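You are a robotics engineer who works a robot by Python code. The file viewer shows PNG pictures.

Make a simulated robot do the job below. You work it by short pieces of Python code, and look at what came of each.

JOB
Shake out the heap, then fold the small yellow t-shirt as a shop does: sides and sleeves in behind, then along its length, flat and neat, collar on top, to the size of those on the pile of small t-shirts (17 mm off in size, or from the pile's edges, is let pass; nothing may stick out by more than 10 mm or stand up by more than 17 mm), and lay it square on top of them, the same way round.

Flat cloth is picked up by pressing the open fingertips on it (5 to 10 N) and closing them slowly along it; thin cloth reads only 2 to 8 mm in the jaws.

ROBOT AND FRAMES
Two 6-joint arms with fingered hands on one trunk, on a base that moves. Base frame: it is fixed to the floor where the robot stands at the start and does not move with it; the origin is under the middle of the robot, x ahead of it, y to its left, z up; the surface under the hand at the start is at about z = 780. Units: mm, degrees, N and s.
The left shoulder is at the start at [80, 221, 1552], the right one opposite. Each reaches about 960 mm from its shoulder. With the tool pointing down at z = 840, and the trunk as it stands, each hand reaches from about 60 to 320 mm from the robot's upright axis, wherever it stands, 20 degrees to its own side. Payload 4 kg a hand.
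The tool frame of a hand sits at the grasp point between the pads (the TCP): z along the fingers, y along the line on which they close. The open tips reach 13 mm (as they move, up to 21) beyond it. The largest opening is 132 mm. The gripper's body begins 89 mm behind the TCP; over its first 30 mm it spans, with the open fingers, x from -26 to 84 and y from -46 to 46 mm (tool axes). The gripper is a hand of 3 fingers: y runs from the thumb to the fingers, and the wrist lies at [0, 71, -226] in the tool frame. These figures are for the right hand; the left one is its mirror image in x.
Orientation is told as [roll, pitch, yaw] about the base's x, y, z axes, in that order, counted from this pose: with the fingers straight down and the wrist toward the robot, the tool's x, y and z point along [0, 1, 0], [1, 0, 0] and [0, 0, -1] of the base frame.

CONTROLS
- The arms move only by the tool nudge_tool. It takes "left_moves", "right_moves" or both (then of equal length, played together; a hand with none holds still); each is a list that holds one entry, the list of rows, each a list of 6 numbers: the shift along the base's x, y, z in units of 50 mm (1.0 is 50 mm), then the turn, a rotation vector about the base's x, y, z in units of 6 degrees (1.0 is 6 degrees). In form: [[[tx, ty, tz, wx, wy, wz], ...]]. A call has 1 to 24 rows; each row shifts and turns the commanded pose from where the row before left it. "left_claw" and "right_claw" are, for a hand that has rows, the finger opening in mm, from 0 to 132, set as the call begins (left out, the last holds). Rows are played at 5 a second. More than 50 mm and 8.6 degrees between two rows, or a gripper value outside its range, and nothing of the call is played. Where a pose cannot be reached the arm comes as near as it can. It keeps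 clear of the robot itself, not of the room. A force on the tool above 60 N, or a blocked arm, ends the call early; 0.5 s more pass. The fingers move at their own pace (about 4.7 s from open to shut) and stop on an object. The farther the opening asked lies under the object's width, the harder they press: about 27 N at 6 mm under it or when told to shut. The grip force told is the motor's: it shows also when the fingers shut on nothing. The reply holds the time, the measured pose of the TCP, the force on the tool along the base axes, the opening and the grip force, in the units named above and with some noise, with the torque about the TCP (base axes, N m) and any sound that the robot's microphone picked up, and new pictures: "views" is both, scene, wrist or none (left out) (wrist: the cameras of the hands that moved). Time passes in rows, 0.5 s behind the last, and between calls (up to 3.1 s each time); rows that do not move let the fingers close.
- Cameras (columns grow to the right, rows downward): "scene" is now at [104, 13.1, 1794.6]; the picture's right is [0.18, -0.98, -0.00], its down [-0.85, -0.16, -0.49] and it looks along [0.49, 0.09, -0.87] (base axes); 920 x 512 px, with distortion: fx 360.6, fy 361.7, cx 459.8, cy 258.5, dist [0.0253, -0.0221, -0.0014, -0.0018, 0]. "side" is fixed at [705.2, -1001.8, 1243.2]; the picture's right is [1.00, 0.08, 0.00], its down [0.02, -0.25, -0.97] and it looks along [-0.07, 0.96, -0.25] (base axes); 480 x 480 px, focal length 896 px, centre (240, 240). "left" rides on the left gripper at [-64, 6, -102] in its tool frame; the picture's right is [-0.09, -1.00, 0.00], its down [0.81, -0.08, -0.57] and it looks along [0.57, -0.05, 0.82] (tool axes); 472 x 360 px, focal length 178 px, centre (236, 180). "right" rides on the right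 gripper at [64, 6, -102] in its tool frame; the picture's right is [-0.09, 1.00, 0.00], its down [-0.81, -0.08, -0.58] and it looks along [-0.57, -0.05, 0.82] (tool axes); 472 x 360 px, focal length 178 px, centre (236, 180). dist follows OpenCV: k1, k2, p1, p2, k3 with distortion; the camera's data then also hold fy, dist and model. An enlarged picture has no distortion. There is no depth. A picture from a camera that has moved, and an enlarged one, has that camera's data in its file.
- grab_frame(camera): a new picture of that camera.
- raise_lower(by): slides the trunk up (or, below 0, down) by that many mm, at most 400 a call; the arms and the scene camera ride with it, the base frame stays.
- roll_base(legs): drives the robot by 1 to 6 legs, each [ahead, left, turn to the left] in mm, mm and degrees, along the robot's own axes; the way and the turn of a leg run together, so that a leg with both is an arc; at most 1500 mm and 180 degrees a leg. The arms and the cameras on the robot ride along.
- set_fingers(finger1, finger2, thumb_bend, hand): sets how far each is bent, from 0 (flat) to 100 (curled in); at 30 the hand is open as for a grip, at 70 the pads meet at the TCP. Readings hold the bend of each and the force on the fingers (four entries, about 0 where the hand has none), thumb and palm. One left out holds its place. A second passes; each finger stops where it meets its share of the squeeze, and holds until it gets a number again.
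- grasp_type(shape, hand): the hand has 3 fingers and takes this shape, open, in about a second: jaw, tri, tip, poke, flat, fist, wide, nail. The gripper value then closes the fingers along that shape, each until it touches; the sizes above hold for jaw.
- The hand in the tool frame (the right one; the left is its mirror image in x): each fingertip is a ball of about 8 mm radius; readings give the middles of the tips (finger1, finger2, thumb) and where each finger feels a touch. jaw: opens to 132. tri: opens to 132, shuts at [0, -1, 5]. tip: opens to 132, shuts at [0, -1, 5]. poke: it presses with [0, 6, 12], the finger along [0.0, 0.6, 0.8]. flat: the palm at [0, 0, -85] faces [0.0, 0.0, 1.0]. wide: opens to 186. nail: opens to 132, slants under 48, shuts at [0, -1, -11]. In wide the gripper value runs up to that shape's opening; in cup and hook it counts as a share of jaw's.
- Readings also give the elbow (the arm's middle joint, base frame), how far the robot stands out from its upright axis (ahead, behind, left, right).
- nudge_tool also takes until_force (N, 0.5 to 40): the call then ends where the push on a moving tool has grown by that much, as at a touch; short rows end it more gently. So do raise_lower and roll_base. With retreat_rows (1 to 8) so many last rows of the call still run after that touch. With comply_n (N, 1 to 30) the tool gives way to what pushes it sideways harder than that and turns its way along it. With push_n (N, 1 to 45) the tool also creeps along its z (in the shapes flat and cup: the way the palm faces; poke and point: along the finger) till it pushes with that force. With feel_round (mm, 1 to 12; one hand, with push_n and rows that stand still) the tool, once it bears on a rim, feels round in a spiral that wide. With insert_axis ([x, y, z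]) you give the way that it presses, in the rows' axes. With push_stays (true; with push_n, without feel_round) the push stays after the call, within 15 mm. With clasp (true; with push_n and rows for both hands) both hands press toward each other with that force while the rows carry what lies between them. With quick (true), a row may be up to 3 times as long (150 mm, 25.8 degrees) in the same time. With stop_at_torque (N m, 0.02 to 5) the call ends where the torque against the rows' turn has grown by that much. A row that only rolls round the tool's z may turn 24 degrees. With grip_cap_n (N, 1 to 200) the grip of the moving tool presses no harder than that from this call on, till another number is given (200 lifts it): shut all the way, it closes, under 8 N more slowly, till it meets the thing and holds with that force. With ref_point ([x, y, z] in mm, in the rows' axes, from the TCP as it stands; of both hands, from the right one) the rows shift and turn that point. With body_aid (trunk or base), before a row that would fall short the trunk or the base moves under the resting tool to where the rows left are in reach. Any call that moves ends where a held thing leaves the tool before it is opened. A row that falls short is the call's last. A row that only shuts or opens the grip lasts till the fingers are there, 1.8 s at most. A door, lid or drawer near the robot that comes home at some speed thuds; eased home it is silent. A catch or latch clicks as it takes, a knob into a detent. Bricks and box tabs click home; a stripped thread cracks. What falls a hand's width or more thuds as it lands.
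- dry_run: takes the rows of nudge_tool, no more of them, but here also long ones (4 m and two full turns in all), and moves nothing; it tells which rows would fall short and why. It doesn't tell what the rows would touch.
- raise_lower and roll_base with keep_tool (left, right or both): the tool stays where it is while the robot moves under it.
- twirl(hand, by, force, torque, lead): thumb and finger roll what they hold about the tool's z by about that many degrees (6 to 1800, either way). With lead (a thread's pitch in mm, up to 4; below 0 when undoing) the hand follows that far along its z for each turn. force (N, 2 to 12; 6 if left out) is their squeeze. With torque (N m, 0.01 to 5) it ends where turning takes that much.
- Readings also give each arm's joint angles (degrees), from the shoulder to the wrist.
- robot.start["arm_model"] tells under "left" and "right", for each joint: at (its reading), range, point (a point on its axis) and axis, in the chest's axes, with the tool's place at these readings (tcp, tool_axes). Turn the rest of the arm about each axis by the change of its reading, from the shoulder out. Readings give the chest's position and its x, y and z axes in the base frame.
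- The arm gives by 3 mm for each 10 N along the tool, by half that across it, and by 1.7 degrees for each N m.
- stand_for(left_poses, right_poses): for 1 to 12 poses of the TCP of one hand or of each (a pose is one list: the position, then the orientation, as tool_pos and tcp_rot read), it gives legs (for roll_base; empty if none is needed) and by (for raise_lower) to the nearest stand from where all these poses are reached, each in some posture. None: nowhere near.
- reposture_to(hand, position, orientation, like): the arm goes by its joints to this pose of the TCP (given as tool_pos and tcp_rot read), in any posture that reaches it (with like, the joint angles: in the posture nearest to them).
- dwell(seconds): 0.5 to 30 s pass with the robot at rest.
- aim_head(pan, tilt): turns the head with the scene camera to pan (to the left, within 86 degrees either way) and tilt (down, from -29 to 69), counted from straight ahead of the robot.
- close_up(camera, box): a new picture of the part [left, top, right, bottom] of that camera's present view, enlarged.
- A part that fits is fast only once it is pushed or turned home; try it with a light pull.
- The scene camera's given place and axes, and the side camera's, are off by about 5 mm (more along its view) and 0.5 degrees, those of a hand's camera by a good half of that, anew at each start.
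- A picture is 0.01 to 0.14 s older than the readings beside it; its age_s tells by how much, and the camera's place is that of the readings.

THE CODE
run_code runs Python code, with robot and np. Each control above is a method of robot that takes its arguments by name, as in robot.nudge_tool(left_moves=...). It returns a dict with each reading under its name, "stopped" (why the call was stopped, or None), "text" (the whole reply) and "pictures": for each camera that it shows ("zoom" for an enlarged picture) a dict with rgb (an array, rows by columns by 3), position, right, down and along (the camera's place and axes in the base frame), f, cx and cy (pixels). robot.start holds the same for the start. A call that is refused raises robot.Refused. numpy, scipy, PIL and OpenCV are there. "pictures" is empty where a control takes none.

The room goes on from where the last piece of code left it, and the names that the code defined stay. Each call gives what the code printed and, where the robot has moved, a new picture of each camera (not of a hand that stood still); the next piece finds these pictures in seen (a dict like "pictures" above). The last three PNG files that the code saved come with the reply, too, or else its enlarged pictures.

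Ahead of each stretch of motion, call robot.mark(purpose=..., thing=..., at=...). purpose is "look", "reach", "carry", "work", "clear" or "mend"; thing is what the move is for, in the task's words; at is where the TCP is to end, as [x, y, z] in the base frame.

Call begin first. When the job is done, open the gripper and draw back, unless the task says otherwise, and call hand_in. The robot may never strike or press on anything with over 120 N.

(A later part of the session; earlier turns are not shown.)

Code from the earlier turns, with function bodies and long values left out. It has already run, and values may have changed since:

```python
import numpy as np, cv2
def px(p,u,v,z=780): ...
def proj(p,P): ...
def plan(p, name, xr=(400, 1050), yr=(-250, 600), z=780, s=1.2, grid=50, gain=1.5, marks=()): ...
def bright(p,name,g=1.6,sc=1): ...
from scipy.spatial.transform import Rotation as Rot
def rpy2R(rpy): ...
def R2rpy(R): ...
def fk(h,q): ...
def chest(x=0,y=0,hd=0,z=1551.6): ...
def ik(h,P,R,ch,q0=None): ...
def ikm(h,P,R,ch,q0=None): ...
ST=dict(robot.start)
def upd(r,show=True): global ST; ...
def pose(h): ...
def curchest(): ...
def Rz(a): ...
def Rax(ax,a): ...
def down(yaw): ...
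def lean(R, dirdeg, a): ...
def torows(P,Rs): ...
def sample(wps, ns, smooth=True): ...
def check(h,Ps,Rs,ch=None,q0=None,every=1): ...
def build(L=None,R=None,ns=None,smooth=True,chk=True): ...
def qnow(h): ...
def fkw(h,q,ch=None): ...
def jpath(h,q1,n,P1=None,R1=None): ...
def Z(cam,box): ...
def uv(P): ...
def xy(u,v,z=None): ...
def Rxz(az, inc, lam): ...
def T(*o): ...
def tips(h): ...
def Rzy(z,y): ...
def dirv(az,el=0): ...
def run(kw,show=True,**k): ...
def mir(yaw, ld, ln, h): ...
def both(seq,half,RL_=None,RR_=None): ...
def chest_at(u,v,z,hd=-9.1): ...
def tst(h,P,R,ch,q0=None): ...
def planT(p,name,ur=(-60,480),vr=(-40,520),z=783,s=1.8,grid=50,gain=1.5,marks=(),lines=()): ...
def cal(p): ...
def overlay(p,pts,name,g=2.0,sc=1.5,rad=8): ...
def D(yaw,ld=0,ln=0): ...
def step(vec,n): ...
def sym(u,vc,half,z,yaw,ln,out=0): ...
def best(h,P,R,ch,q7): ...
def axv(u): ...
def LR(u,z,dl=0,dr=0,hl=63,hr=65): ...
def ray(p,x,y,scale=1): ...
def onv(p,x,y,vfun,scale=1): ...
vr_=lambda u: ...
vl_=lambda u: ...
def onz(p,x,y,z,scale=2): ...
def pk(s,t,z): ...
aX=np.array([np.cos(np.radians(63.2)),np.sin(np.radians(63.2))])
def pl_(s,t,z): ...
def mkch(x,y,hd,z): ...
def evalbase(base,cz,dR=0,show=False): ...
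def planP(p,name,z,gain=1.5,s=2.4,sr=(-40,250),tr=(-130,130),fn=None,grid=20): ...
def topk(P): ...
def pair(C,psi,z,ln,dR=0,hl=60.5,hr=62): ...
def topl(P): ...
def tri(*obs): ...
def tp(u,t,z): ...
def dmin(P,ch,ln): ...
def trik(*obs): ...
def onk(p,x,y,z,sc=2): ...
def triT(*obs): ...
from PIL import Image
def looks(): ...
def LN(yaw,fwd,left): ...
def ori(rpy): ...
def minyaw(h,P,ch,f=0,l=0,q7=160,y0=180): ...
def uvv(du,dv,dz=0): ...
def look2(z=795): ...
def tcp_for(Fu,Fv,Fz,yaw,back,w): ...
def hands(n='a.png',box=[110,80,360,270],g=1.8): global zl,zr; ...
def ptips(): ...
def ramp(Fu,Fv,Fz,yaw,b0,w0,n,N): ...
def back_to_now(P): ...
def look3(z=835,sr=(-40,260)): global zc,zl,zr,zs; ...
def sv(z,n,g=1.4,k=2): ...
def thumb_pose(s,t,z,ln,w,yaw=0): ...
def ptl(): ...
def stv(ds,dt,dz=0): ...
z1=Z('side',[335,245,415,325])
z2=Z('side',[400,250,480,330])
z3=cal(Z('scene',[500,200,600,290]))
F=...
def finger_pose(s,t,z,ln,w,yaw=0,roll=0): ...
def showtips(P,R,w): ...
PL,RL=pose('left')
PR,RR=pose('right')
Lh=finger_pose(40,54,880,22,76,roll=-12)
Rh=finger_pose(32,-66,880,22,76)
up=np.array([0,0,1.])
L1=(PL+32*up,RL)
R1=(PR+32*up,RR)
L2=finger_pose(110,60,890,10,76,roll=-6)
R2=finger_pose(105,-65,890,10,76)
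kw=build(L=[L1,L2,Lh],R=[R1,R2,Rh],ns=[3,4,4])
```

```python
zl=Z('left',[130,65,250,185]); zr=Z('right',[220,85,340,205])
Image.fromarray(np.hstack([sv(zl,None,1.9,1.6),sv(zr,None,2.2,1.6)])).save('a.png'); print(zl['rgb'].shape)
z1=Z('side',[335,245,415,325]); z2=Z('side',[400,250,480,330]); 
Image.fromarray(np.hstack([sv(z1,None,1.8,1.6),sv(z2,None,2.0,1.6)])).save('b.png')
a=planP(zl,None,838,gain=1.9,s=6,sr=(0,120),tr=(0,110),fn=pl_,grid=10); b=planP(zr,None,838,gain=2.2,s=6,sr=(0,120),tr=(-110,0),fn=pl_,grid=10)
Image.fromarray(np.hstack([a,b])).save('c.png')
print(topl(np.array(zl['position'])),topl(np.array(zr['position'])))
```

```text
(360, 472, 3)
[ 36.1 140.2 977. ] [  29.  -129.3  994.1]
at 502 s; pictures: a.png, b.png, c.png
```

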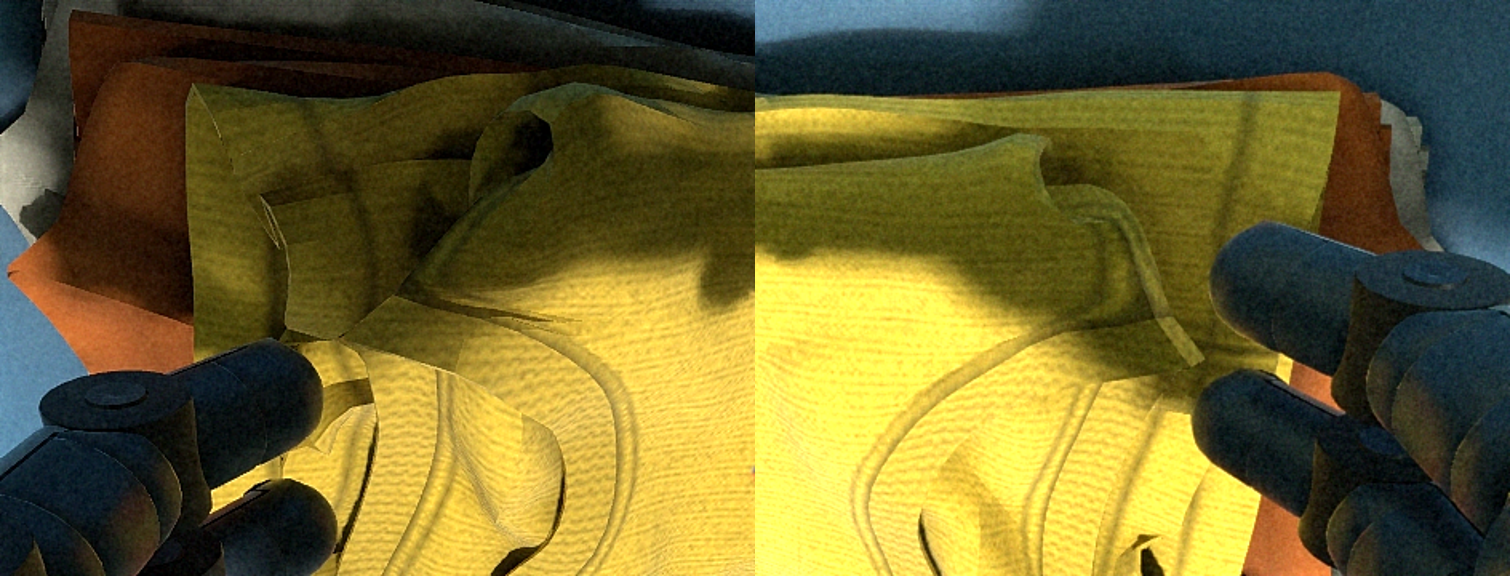

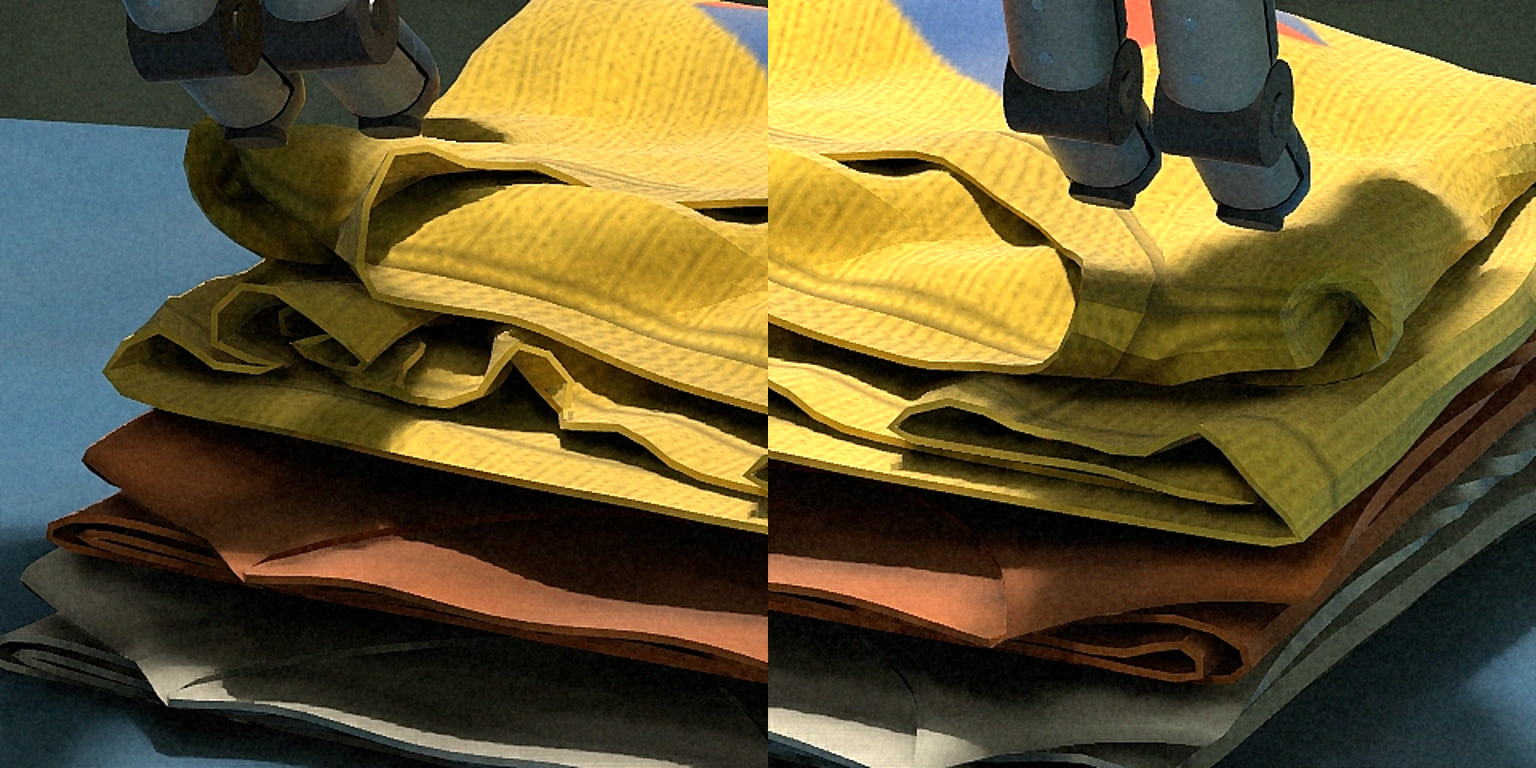

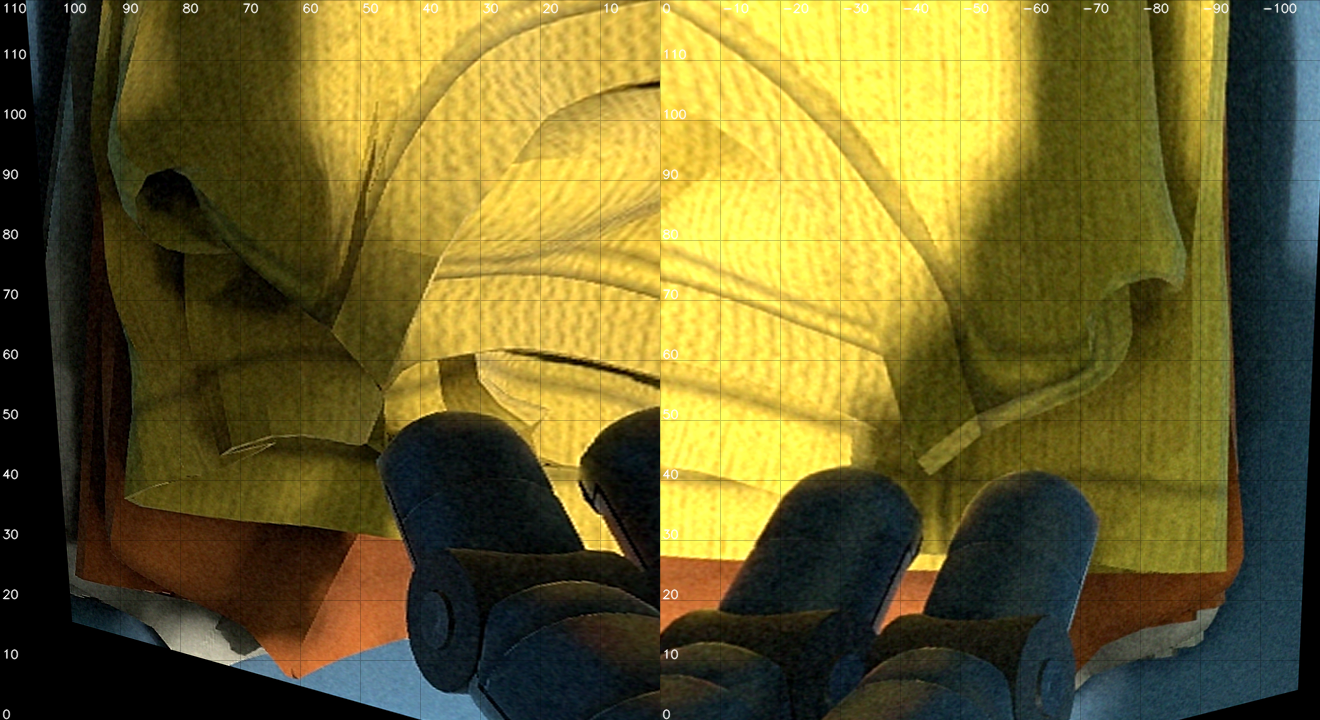

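```python
robot.mark(purpose='reach',thing='right shoulder and left hem flap of the yellow t-shirt',at=[float(x) for x in pl_(45,-66,842)])
r=upd(robot.set_fingers(finger1=67,finger2=67,thumb_bend=44,hand='right')); print(ST['right_fingertips'],ST['right_bend']); ptl()
def fpose(s,t,z,ln,fy,fz=5.0,yaw=0,roll=0):
    R=lean(down(63.2+180+yaw),63.2+yaw,ln)
    if roll:
        e=np.array([np.cos(np.radians(63.2+yaw)),np.sin(np.radians(63.2+yaw)),0]); R=Rot.from_rotvec(np.radians(roll)*e).as_matrix()@R
    return pl_(s,t,z)-R@np.array([0,fy,fz]),R
```

```text
t 503.5 stopped None base [291.7, 108.1, 29.1] chest z 1321.3
  left [813.7, 353.1, 900.5] [13.1, 21.9, -111.8] F [0.4, 0.5, -0.6] w 76.2 g 0.0 q [-42.0, 15.9, 0.0, 98.7, -57.4, -84.8, -107.2]
  right [921.7, 290.2, 901.1] [0.3, 22.0, -116.9] F [0.7, 0.5, -0.7] w 51.0 g 0.1 q [0.9, 11.3, 0.0, 106.1, 33.8, -64.6, 145.5]
[[12.0, 13.7, 4.8], [-11.9, 14.5, 6.3], [-0.4, -50.9, 3.3]] [67.0, 66.0, 44.0]
left [[40.7, 66.0, 875.7], [40.9, 41.9, 879.7], [124.5, 61.2, 914.2]] [0.0, 0.0, 0.1, 0.1, 0.0, 0.0]
right [[62.4, -78.2, 891.6], [62.3, -54.3, 889.8], [121.8, -65.9, 917.1]] [0.0, 0.1, 0.0, 0.0, 0.0, 0.0]
at 503 s; pictures: scene, right, side
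```

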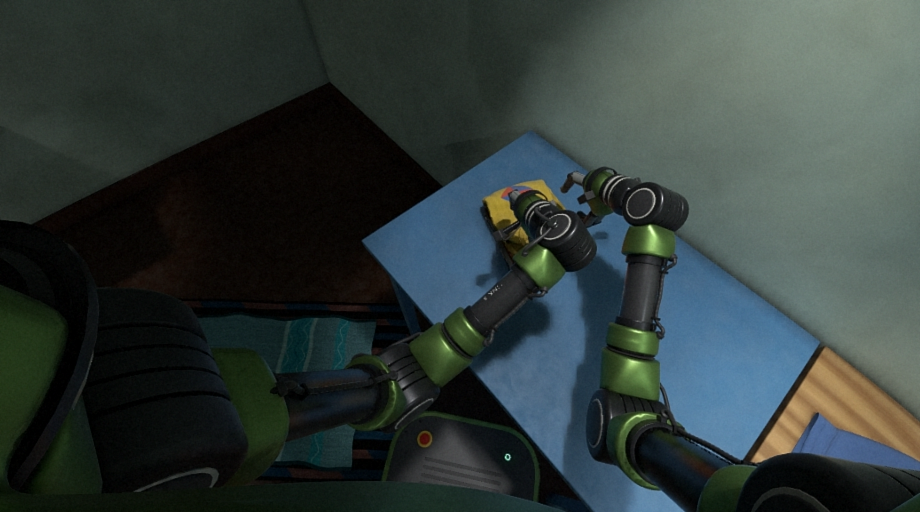

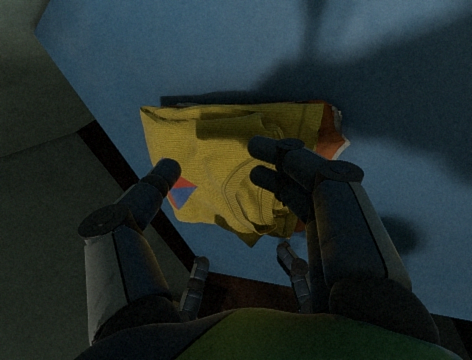

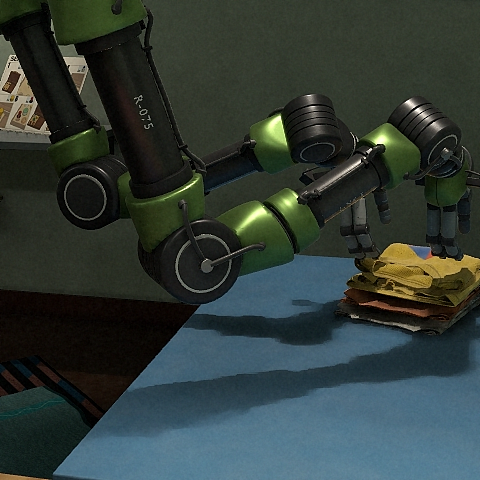

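```python
La=fpose(46,55,860,22,46,4.3,yaw=-16,roll=-12); Lb=fpose(47.5,55,848,22,46,4.3,yaw=-22,roll=-12); Lc=fpose(47.5,55,840.5,22,46,4.3,yaw=-22,roll=-12)
Ra=fpose(29,-70,866,28,14,5.5,yaw=12); Rb=fpose(32,-70,844,30,14,5.5,yaw=18); Rc=fpose(40,-68,834.5,30,14,5.5,yaw=18)
kw=build(L=[La,Lb,Lc],R=[Ra,Rb,Rc],ns=[4,3,3])
r=run(kw); ptl()
def look4(bl=[130,65,290,225],br=[182,65,342,225]):
    global zl,zr,z1,z2
    zl=Z('left',bl); zr=Z('right',br)
    Image.fromarray(np.hstack([sv(zl,None,1.9,1.6),sv(zr,None,2.4,1.6)])).save('a.png')
    z1=Z('side',[335,245,415,325]); z2=Z('side',[400,250,480,330]); 
    Image.fromarray(np.hstack([sv(z1,None,1.8,1.6),sv(z2,None,2.0,1.6)])).save('b.png')
look4()
```

```text
left rows 10 max step 7 mm 4.0 deg ikerr 0.0 qend [ -36.   11.   99.  -42.  -62. -121.]
right rows 10 max step 14 mm 3.4 deg ikerr 0.0 qend [ 10.  10.  95.  62. -70. 114.]
t 505.9 stopped None base [291.7, 108.1, 29.1] chest z 1321.3
  left [830.0, 351.9, 861.6] [12.8, 21.3, -133.9] F [0.4, 0.2, 0.7] w 76.2 g 0.0 q [-36.6, 10.5, 0.0, 99.6, -42.4, -63.1, -121.0]
  right [909.7, 269.2, 846.3] [0.0, 30.2, -98.6] F [0.4, -0.4, 0.6] w 50.3 g 0.1 q [9.9, 9.1, 0.0, 95.6, 62.3, -70.3, 114.4]
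left [[52.5, 65.6, 837.2], [43.6, 43.1, 841.2], [128.7, 29.5, 874.8]] [0.0, 0.0, 0.0, 0.0, 0.1, 0.1]
right [[44.7, -78.6, 835.2], [36.6, -56.6, 833.6], [92.4, -50.3, 869.1]] [0.1, 0.1, 0.0, 0.0, 0.0, 0.0]
at 506 s; pictures: scene, right, left, side, a.png, b.png
```

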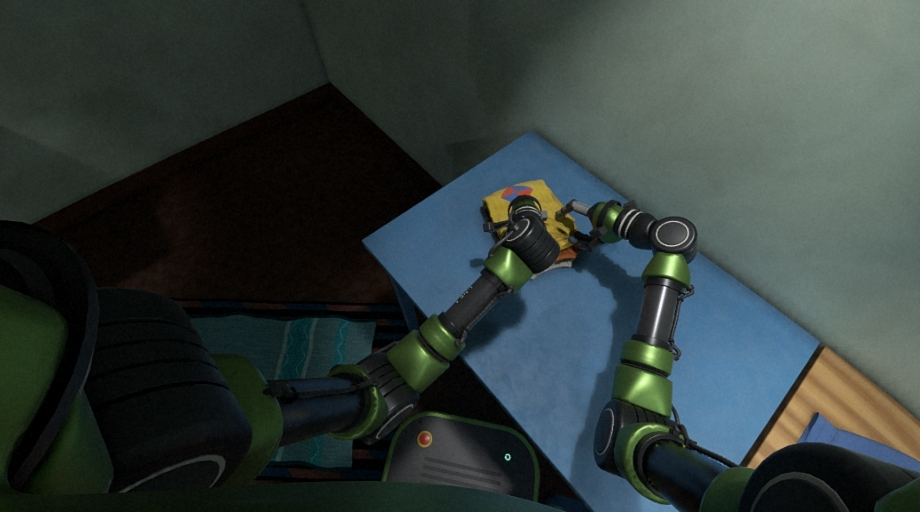

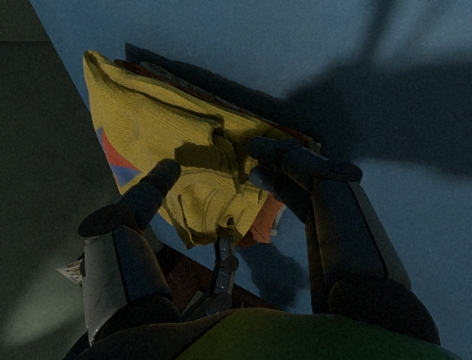

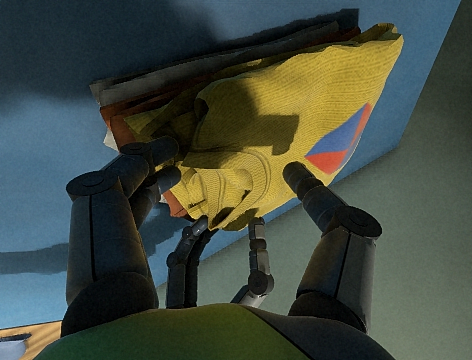

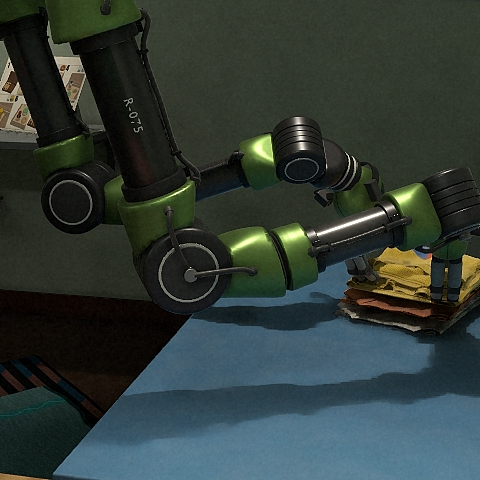

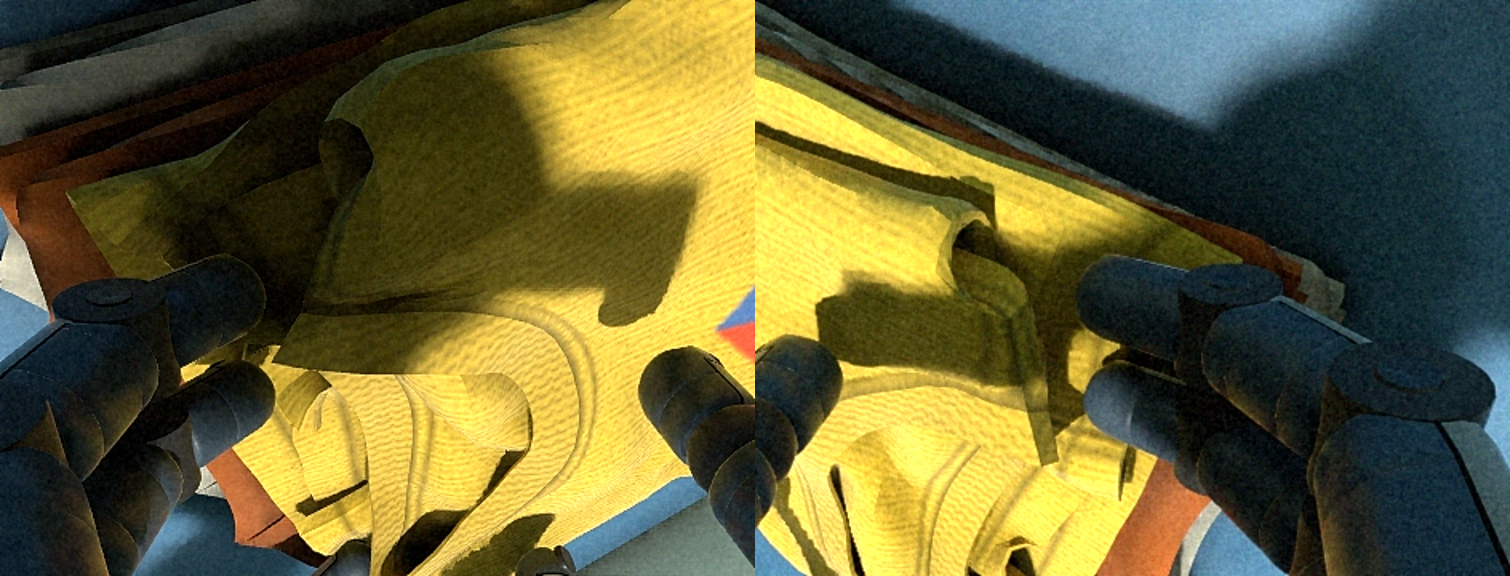

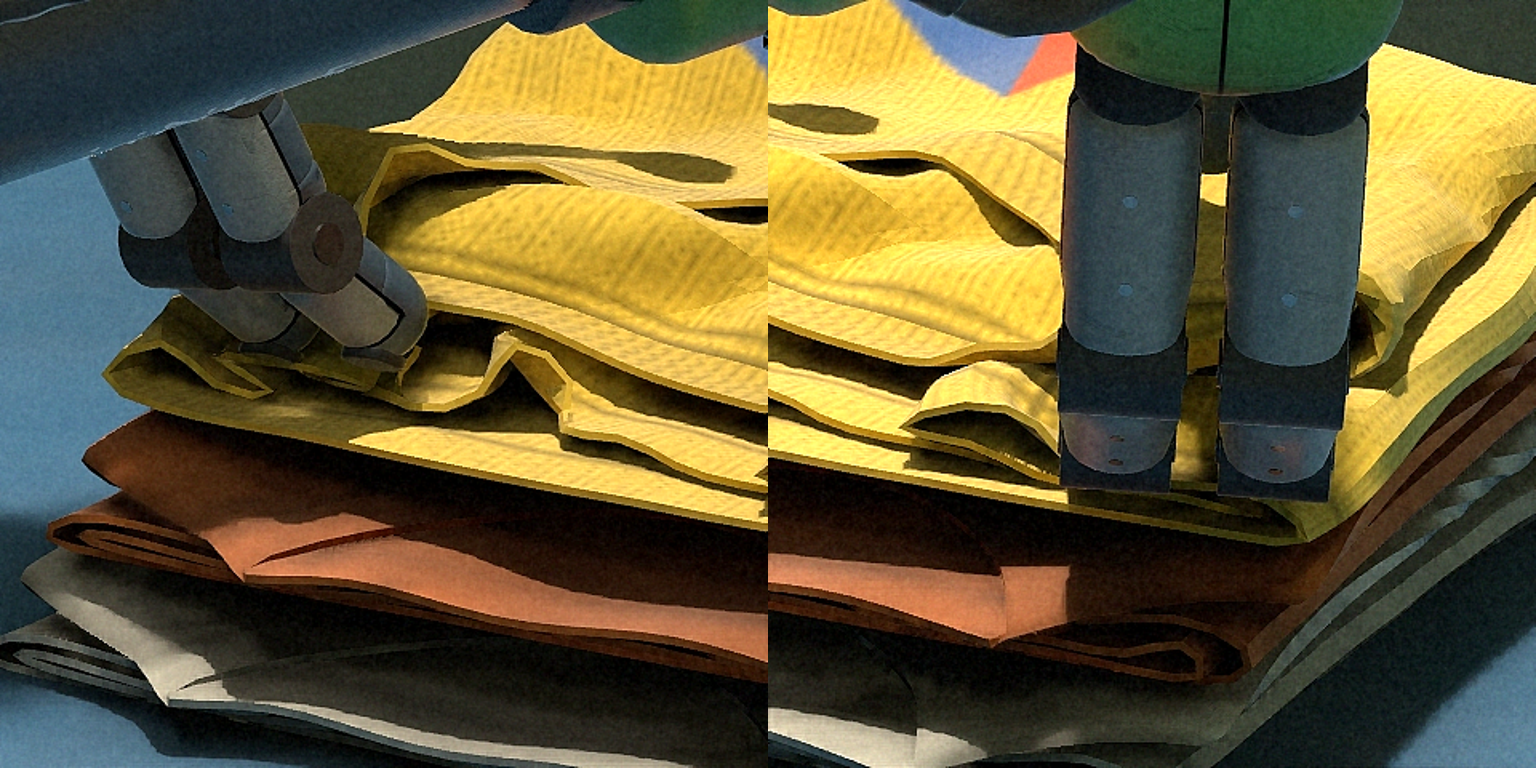

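```python
robot.mark(purpose='work',thing='left hem flap of the yellow t-shirt',at=[float(x) for x in pose('left')[0]+stv(-7,-22,0.5)])
r=upd(robot.nudge_tool(left_moves=[step(stv(-7,-22,0.5),6)])); ptl(); look4([110,65,270,225])
```

```text
t 507.6 stopped None base [291.7, 108.1, 29.1] chest z 1321.3
  left [846.3, 335.9, 861.6] [12.7, 21.3, -133.9] F [0.4, 0.3, -0.5] w 76.2 g 0.1 q [-38.3, 13.3, 0.0, 96.0, -43.9, -63.5, -119.0]
  right [909.9, 268.8, 845.9] [-0.1, 30.2, -98.6] F [0.2, 0.2, 0.7] w 50.2 g 0.0 q [10.0, 9.0, 0.0, 95.6, 62.3, -70.3, 114.4]
left [[45.5, 43.8, 837.3], [36.7, 21.4, 841.1], [121.7, 7.7, 874.8]] [0.0, 0.0, 0.0, 0.1, 0.1, 0.0]
right [[44.4, -79.0, 834.8], [37.5, -56.7, 834.4], [92.1, -50.7, 868.7]] [0.0, 0.0, 0.0, 0.1, 0.1, 0.1]
at 508 s; pictures: scene, left, side, a.png, b.png
```

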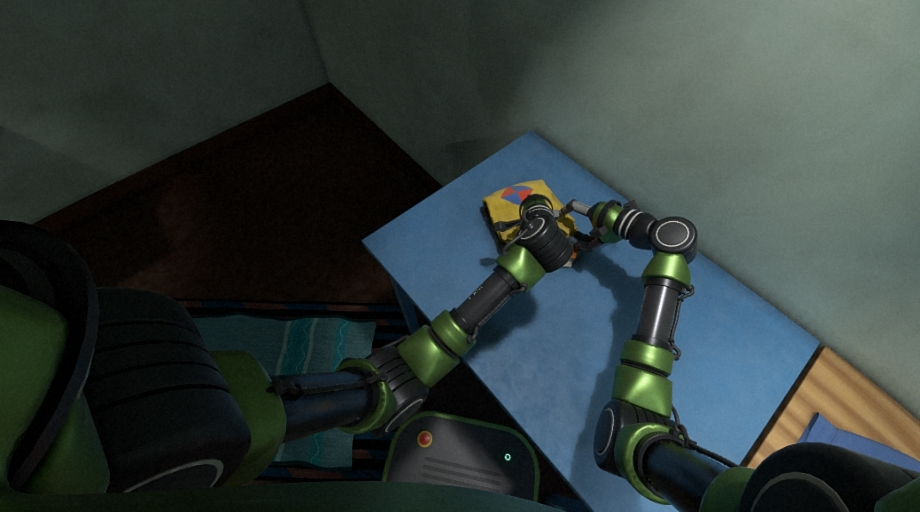

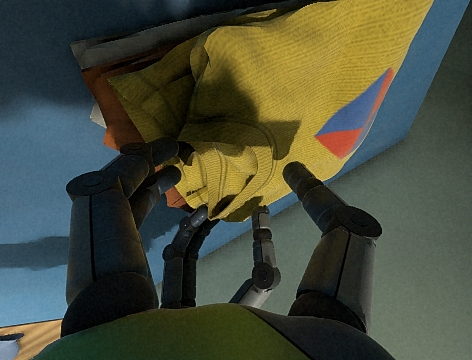

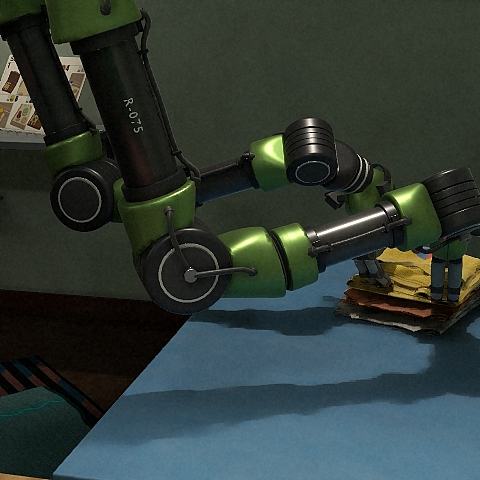

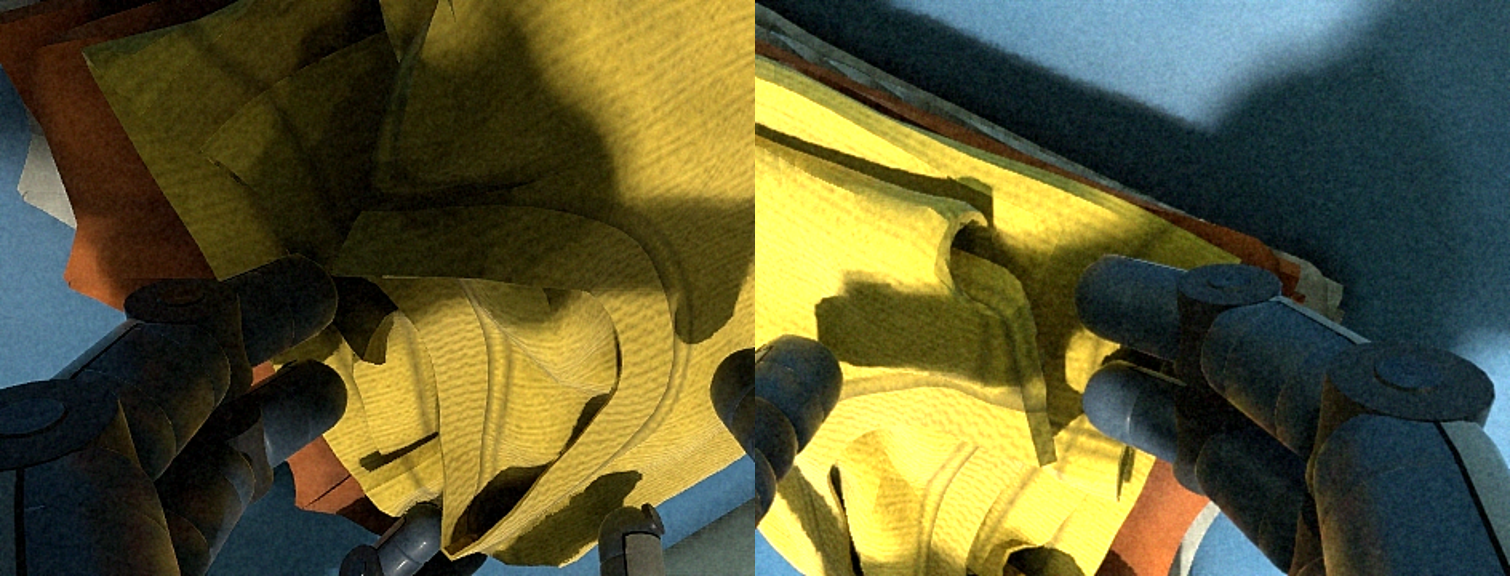

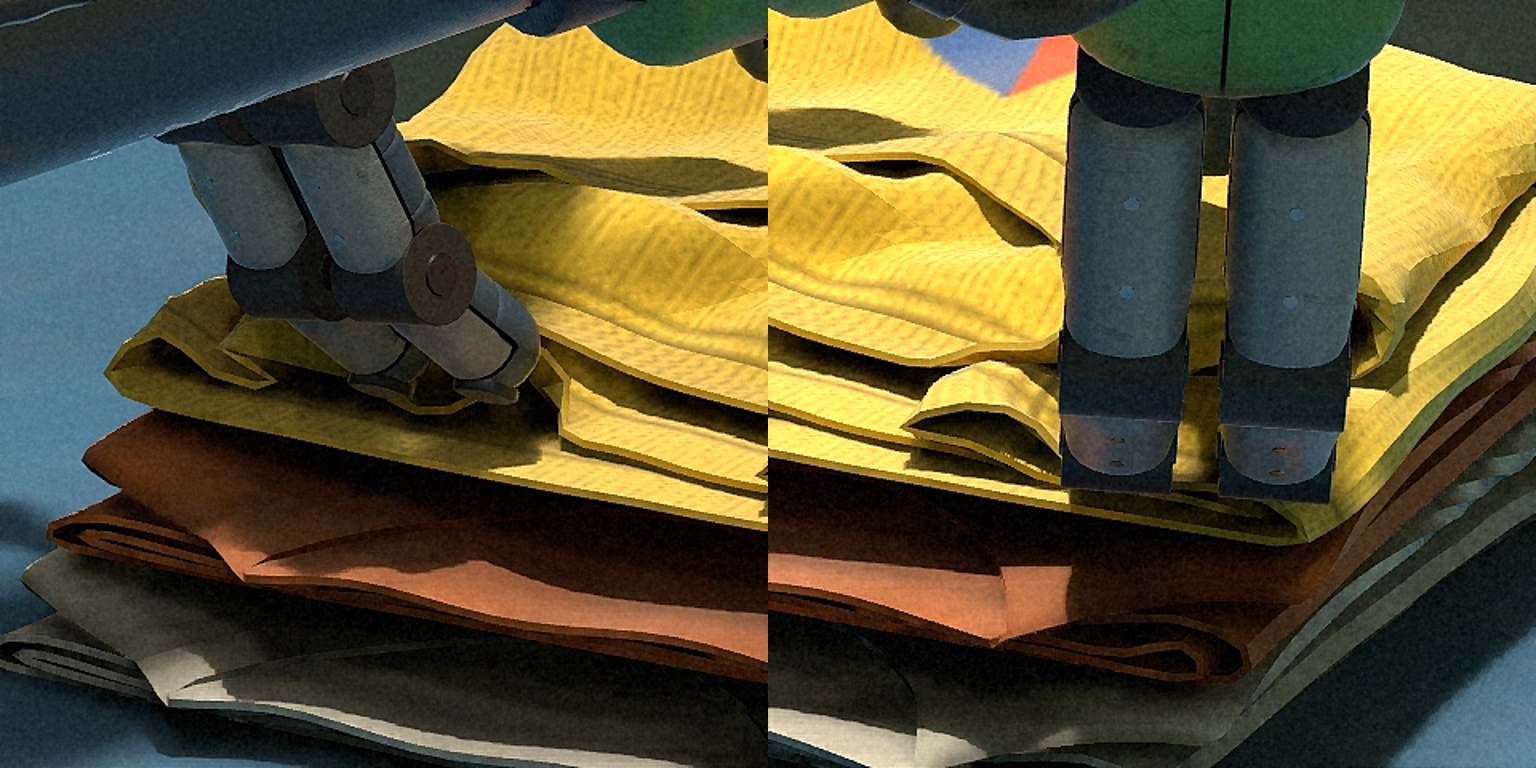

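```python
PL,RL=pose('left'); th=np.array(ST['left_fingertips'][2]); print(th)
def TP(s,t,z,R=None,tv=None):
    R=RL if R is None else R; tv=th if tv is None else tv
    return pl_(s,t,z)-R@tv,R
W=[(PL+stv(-8,3,10),RL),TP(54,58,882),TP(50.5,60,858),TP(51,60,838)]
for w in W: print(showtips(*w,76))
robot.mark(purpose='reach',thing='left hem flap of the yellow t-shirt',at=[float(x) for x in W[-1][0]])
kw=build(L=W,ns=[2,4,2,3]); r=run(kw); ptl(); look4([200,90,360,250])
```

```text
[  0.3 -45.7   3.8]
[[28.2, 24.8, 852.8], [36.9, 46.7, 847.9], [114.2, 10.9, 884.7]]
[[-31.6, 72.1, 850.0], [-22.9, 93.9, 845.1], [54.4, 58.1, 881.9]]
[[-35.1, 74.1, 826.0], [-26.4, 95.9, 821.1], [50.9, 60.1, 857.9]]
[[-34.6, 74.1, 806.0], [-25.9, 95.9, 801.1], [51.4, 60.1, 837.9]]
left rows 11 max step 25 mm 0.0 deg ikerr 0.0 qend [ -45.    3.  103.  -49.  -66. -111.]
t 510.2 stopped None base [291.7, 108.1, 29.1] chest z 1321.3
  left [767.8, 296.3, 825.3] [12.8, 21.3, -133.9] F [0.0, 0.0, 0.4] w 76.2 g 0.1 q [-45.9, 2.1, 0.0, 103.8, -49.7, -66.5, -110.8]
  right [909.8, 268.8, 846.0] [0.0, 30.2, -98.6] F [0.3, -0.1, 0.7] w 50.2 g 0.0 q [9.9, 9.1, 0.0, 95.5, 62.3, -70.3, 114.4]
left [[-25.2, 96.0, 800.9], [-34.1, 73.6, 804.9], [51.0, 59.9, 838.5]] [0.1, 0.1, 0.0, 0.1, 0.1, 0.0]
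right [[44.3, -78.9, 834.9], [37.5, -56.6, 834.5], [92.1, -50.6, 868.8]] [0.0, 0.0, 0.1, 0.0, 0.0, 0.0]
at 510 s; pictures: scene, left, side, a.png, b.png
```

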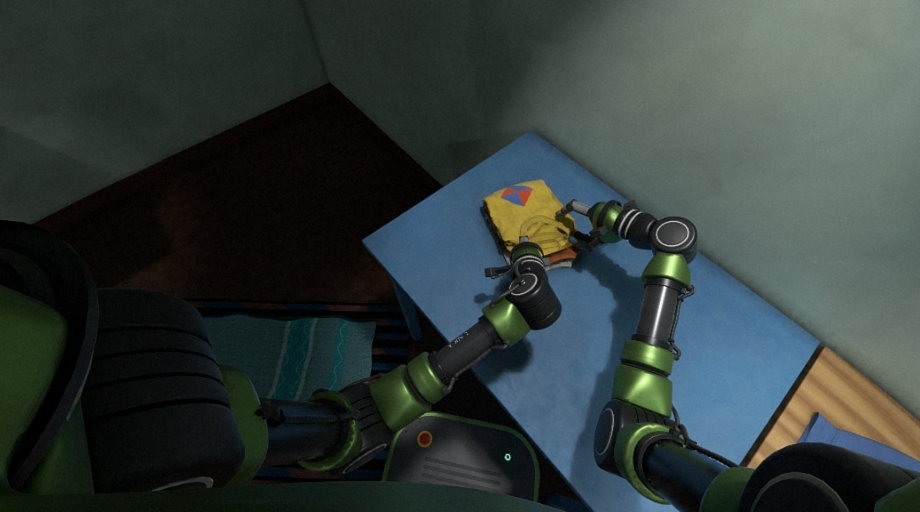

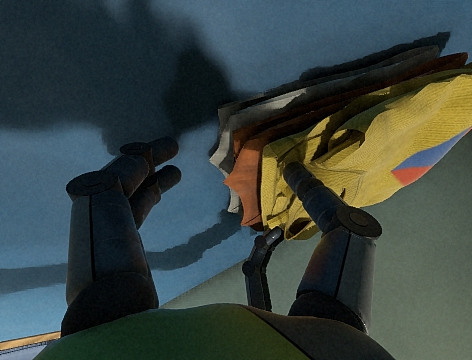

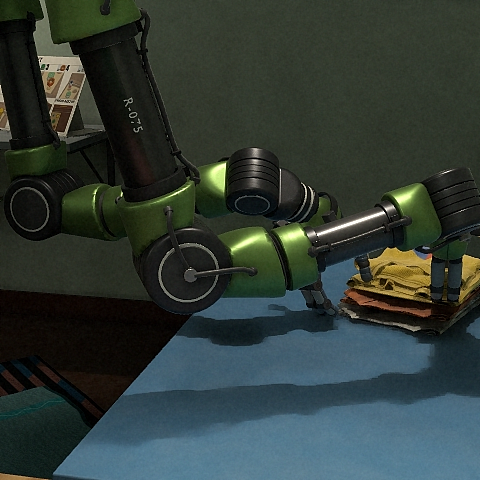

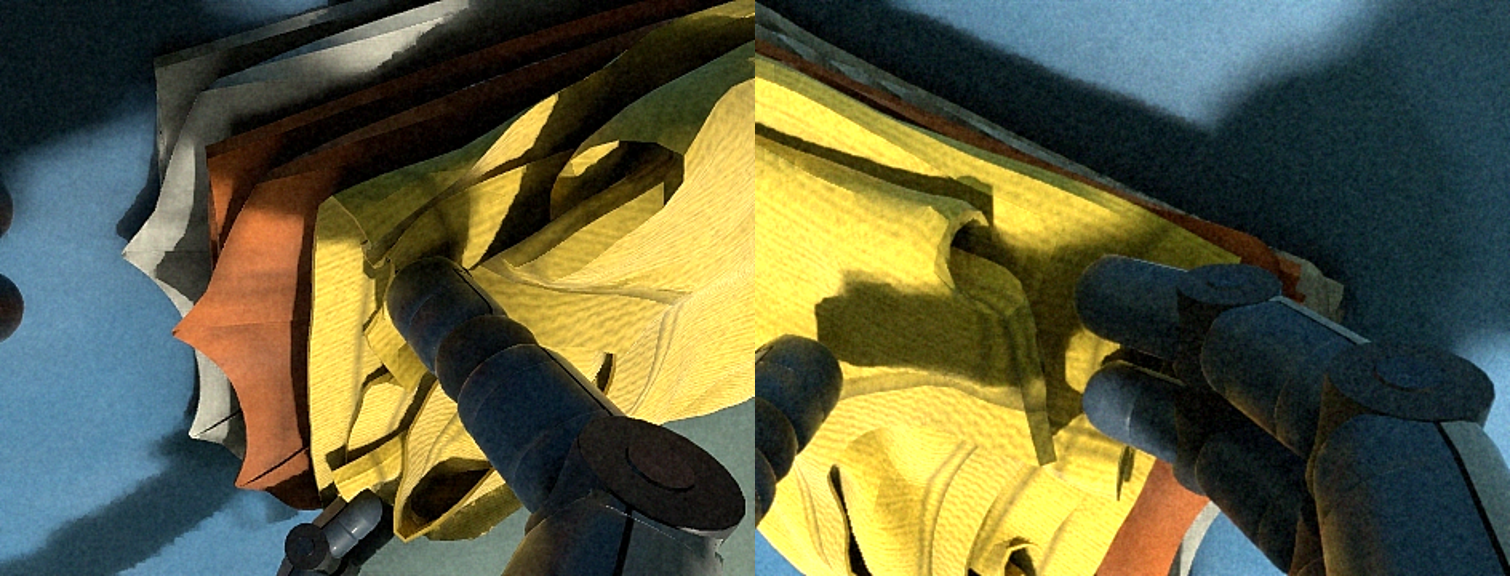

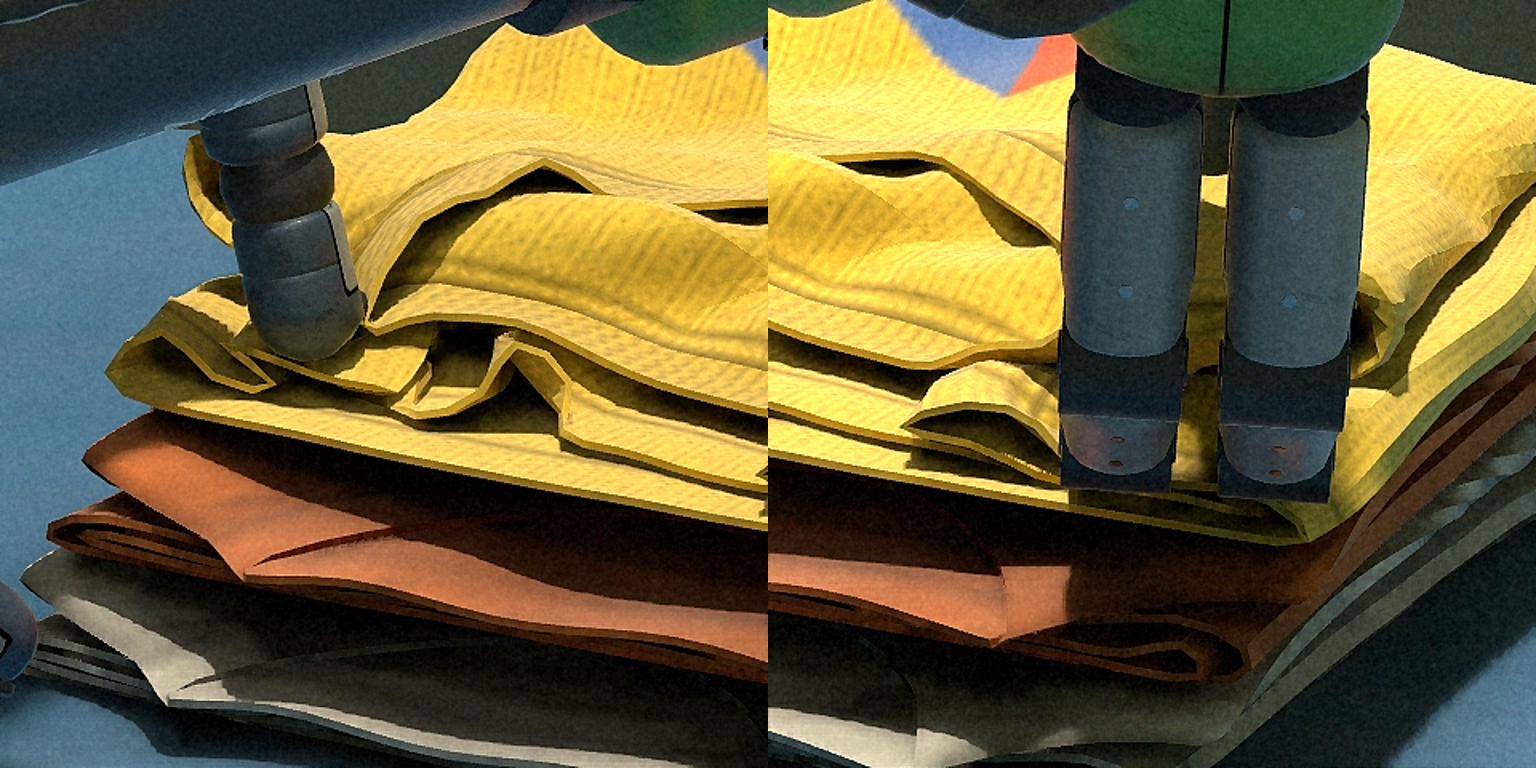

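```python
robot.mark(purpose='work',thing='left hem flap of the yellow t-shirt',at=[float(x) for x in pose('left')[0]+stv(-9,-24,-4)])
r=upd(robot.nudge_tool(left_moves=[step(stv(-6,-7,-2),3)+step(stv(-3,-17,-2),5)])); ptl(); look4([200,90,360,250])
```

```text
t 512.4 stopped None base [291.7, 108.1, 29.1] chest z 1321.3
  left [785.5, 277.2, 821.1] [12.8, 21.4, -133.8] F [0.1, 0.7, 0.5] w 76.3 g 0.1 q [-47.8, 5.4, 0.0, 99.1, -51.2, -67.0, -108.4]
  right [909.8, 268.8, 846.0] [0.0, 30.2, -98.6] F [0.6, 0.0, 0.8] w 50.2 g 0.1 q [9.9, 9.1, 0.0, 95.5, 62.3, -70.3, 114.4]
left [[-34.3, 71.5, 796.7], [-43.1, 49.1, 800.6], [41.9, 35.6, 834.4]] [0.0, 0.0, 0.0, 0.0, 0.0, 0.0]
right [[44.3, -78.9, 834.9], [37.5, -56.6, 834.5], [92.1, -50.6, 868.8]] [0.2, 0.0, 0.0, 0.0, 0.0, 0.0]
at 513 s; pictures: scene, left, side, a.png, b.png
```

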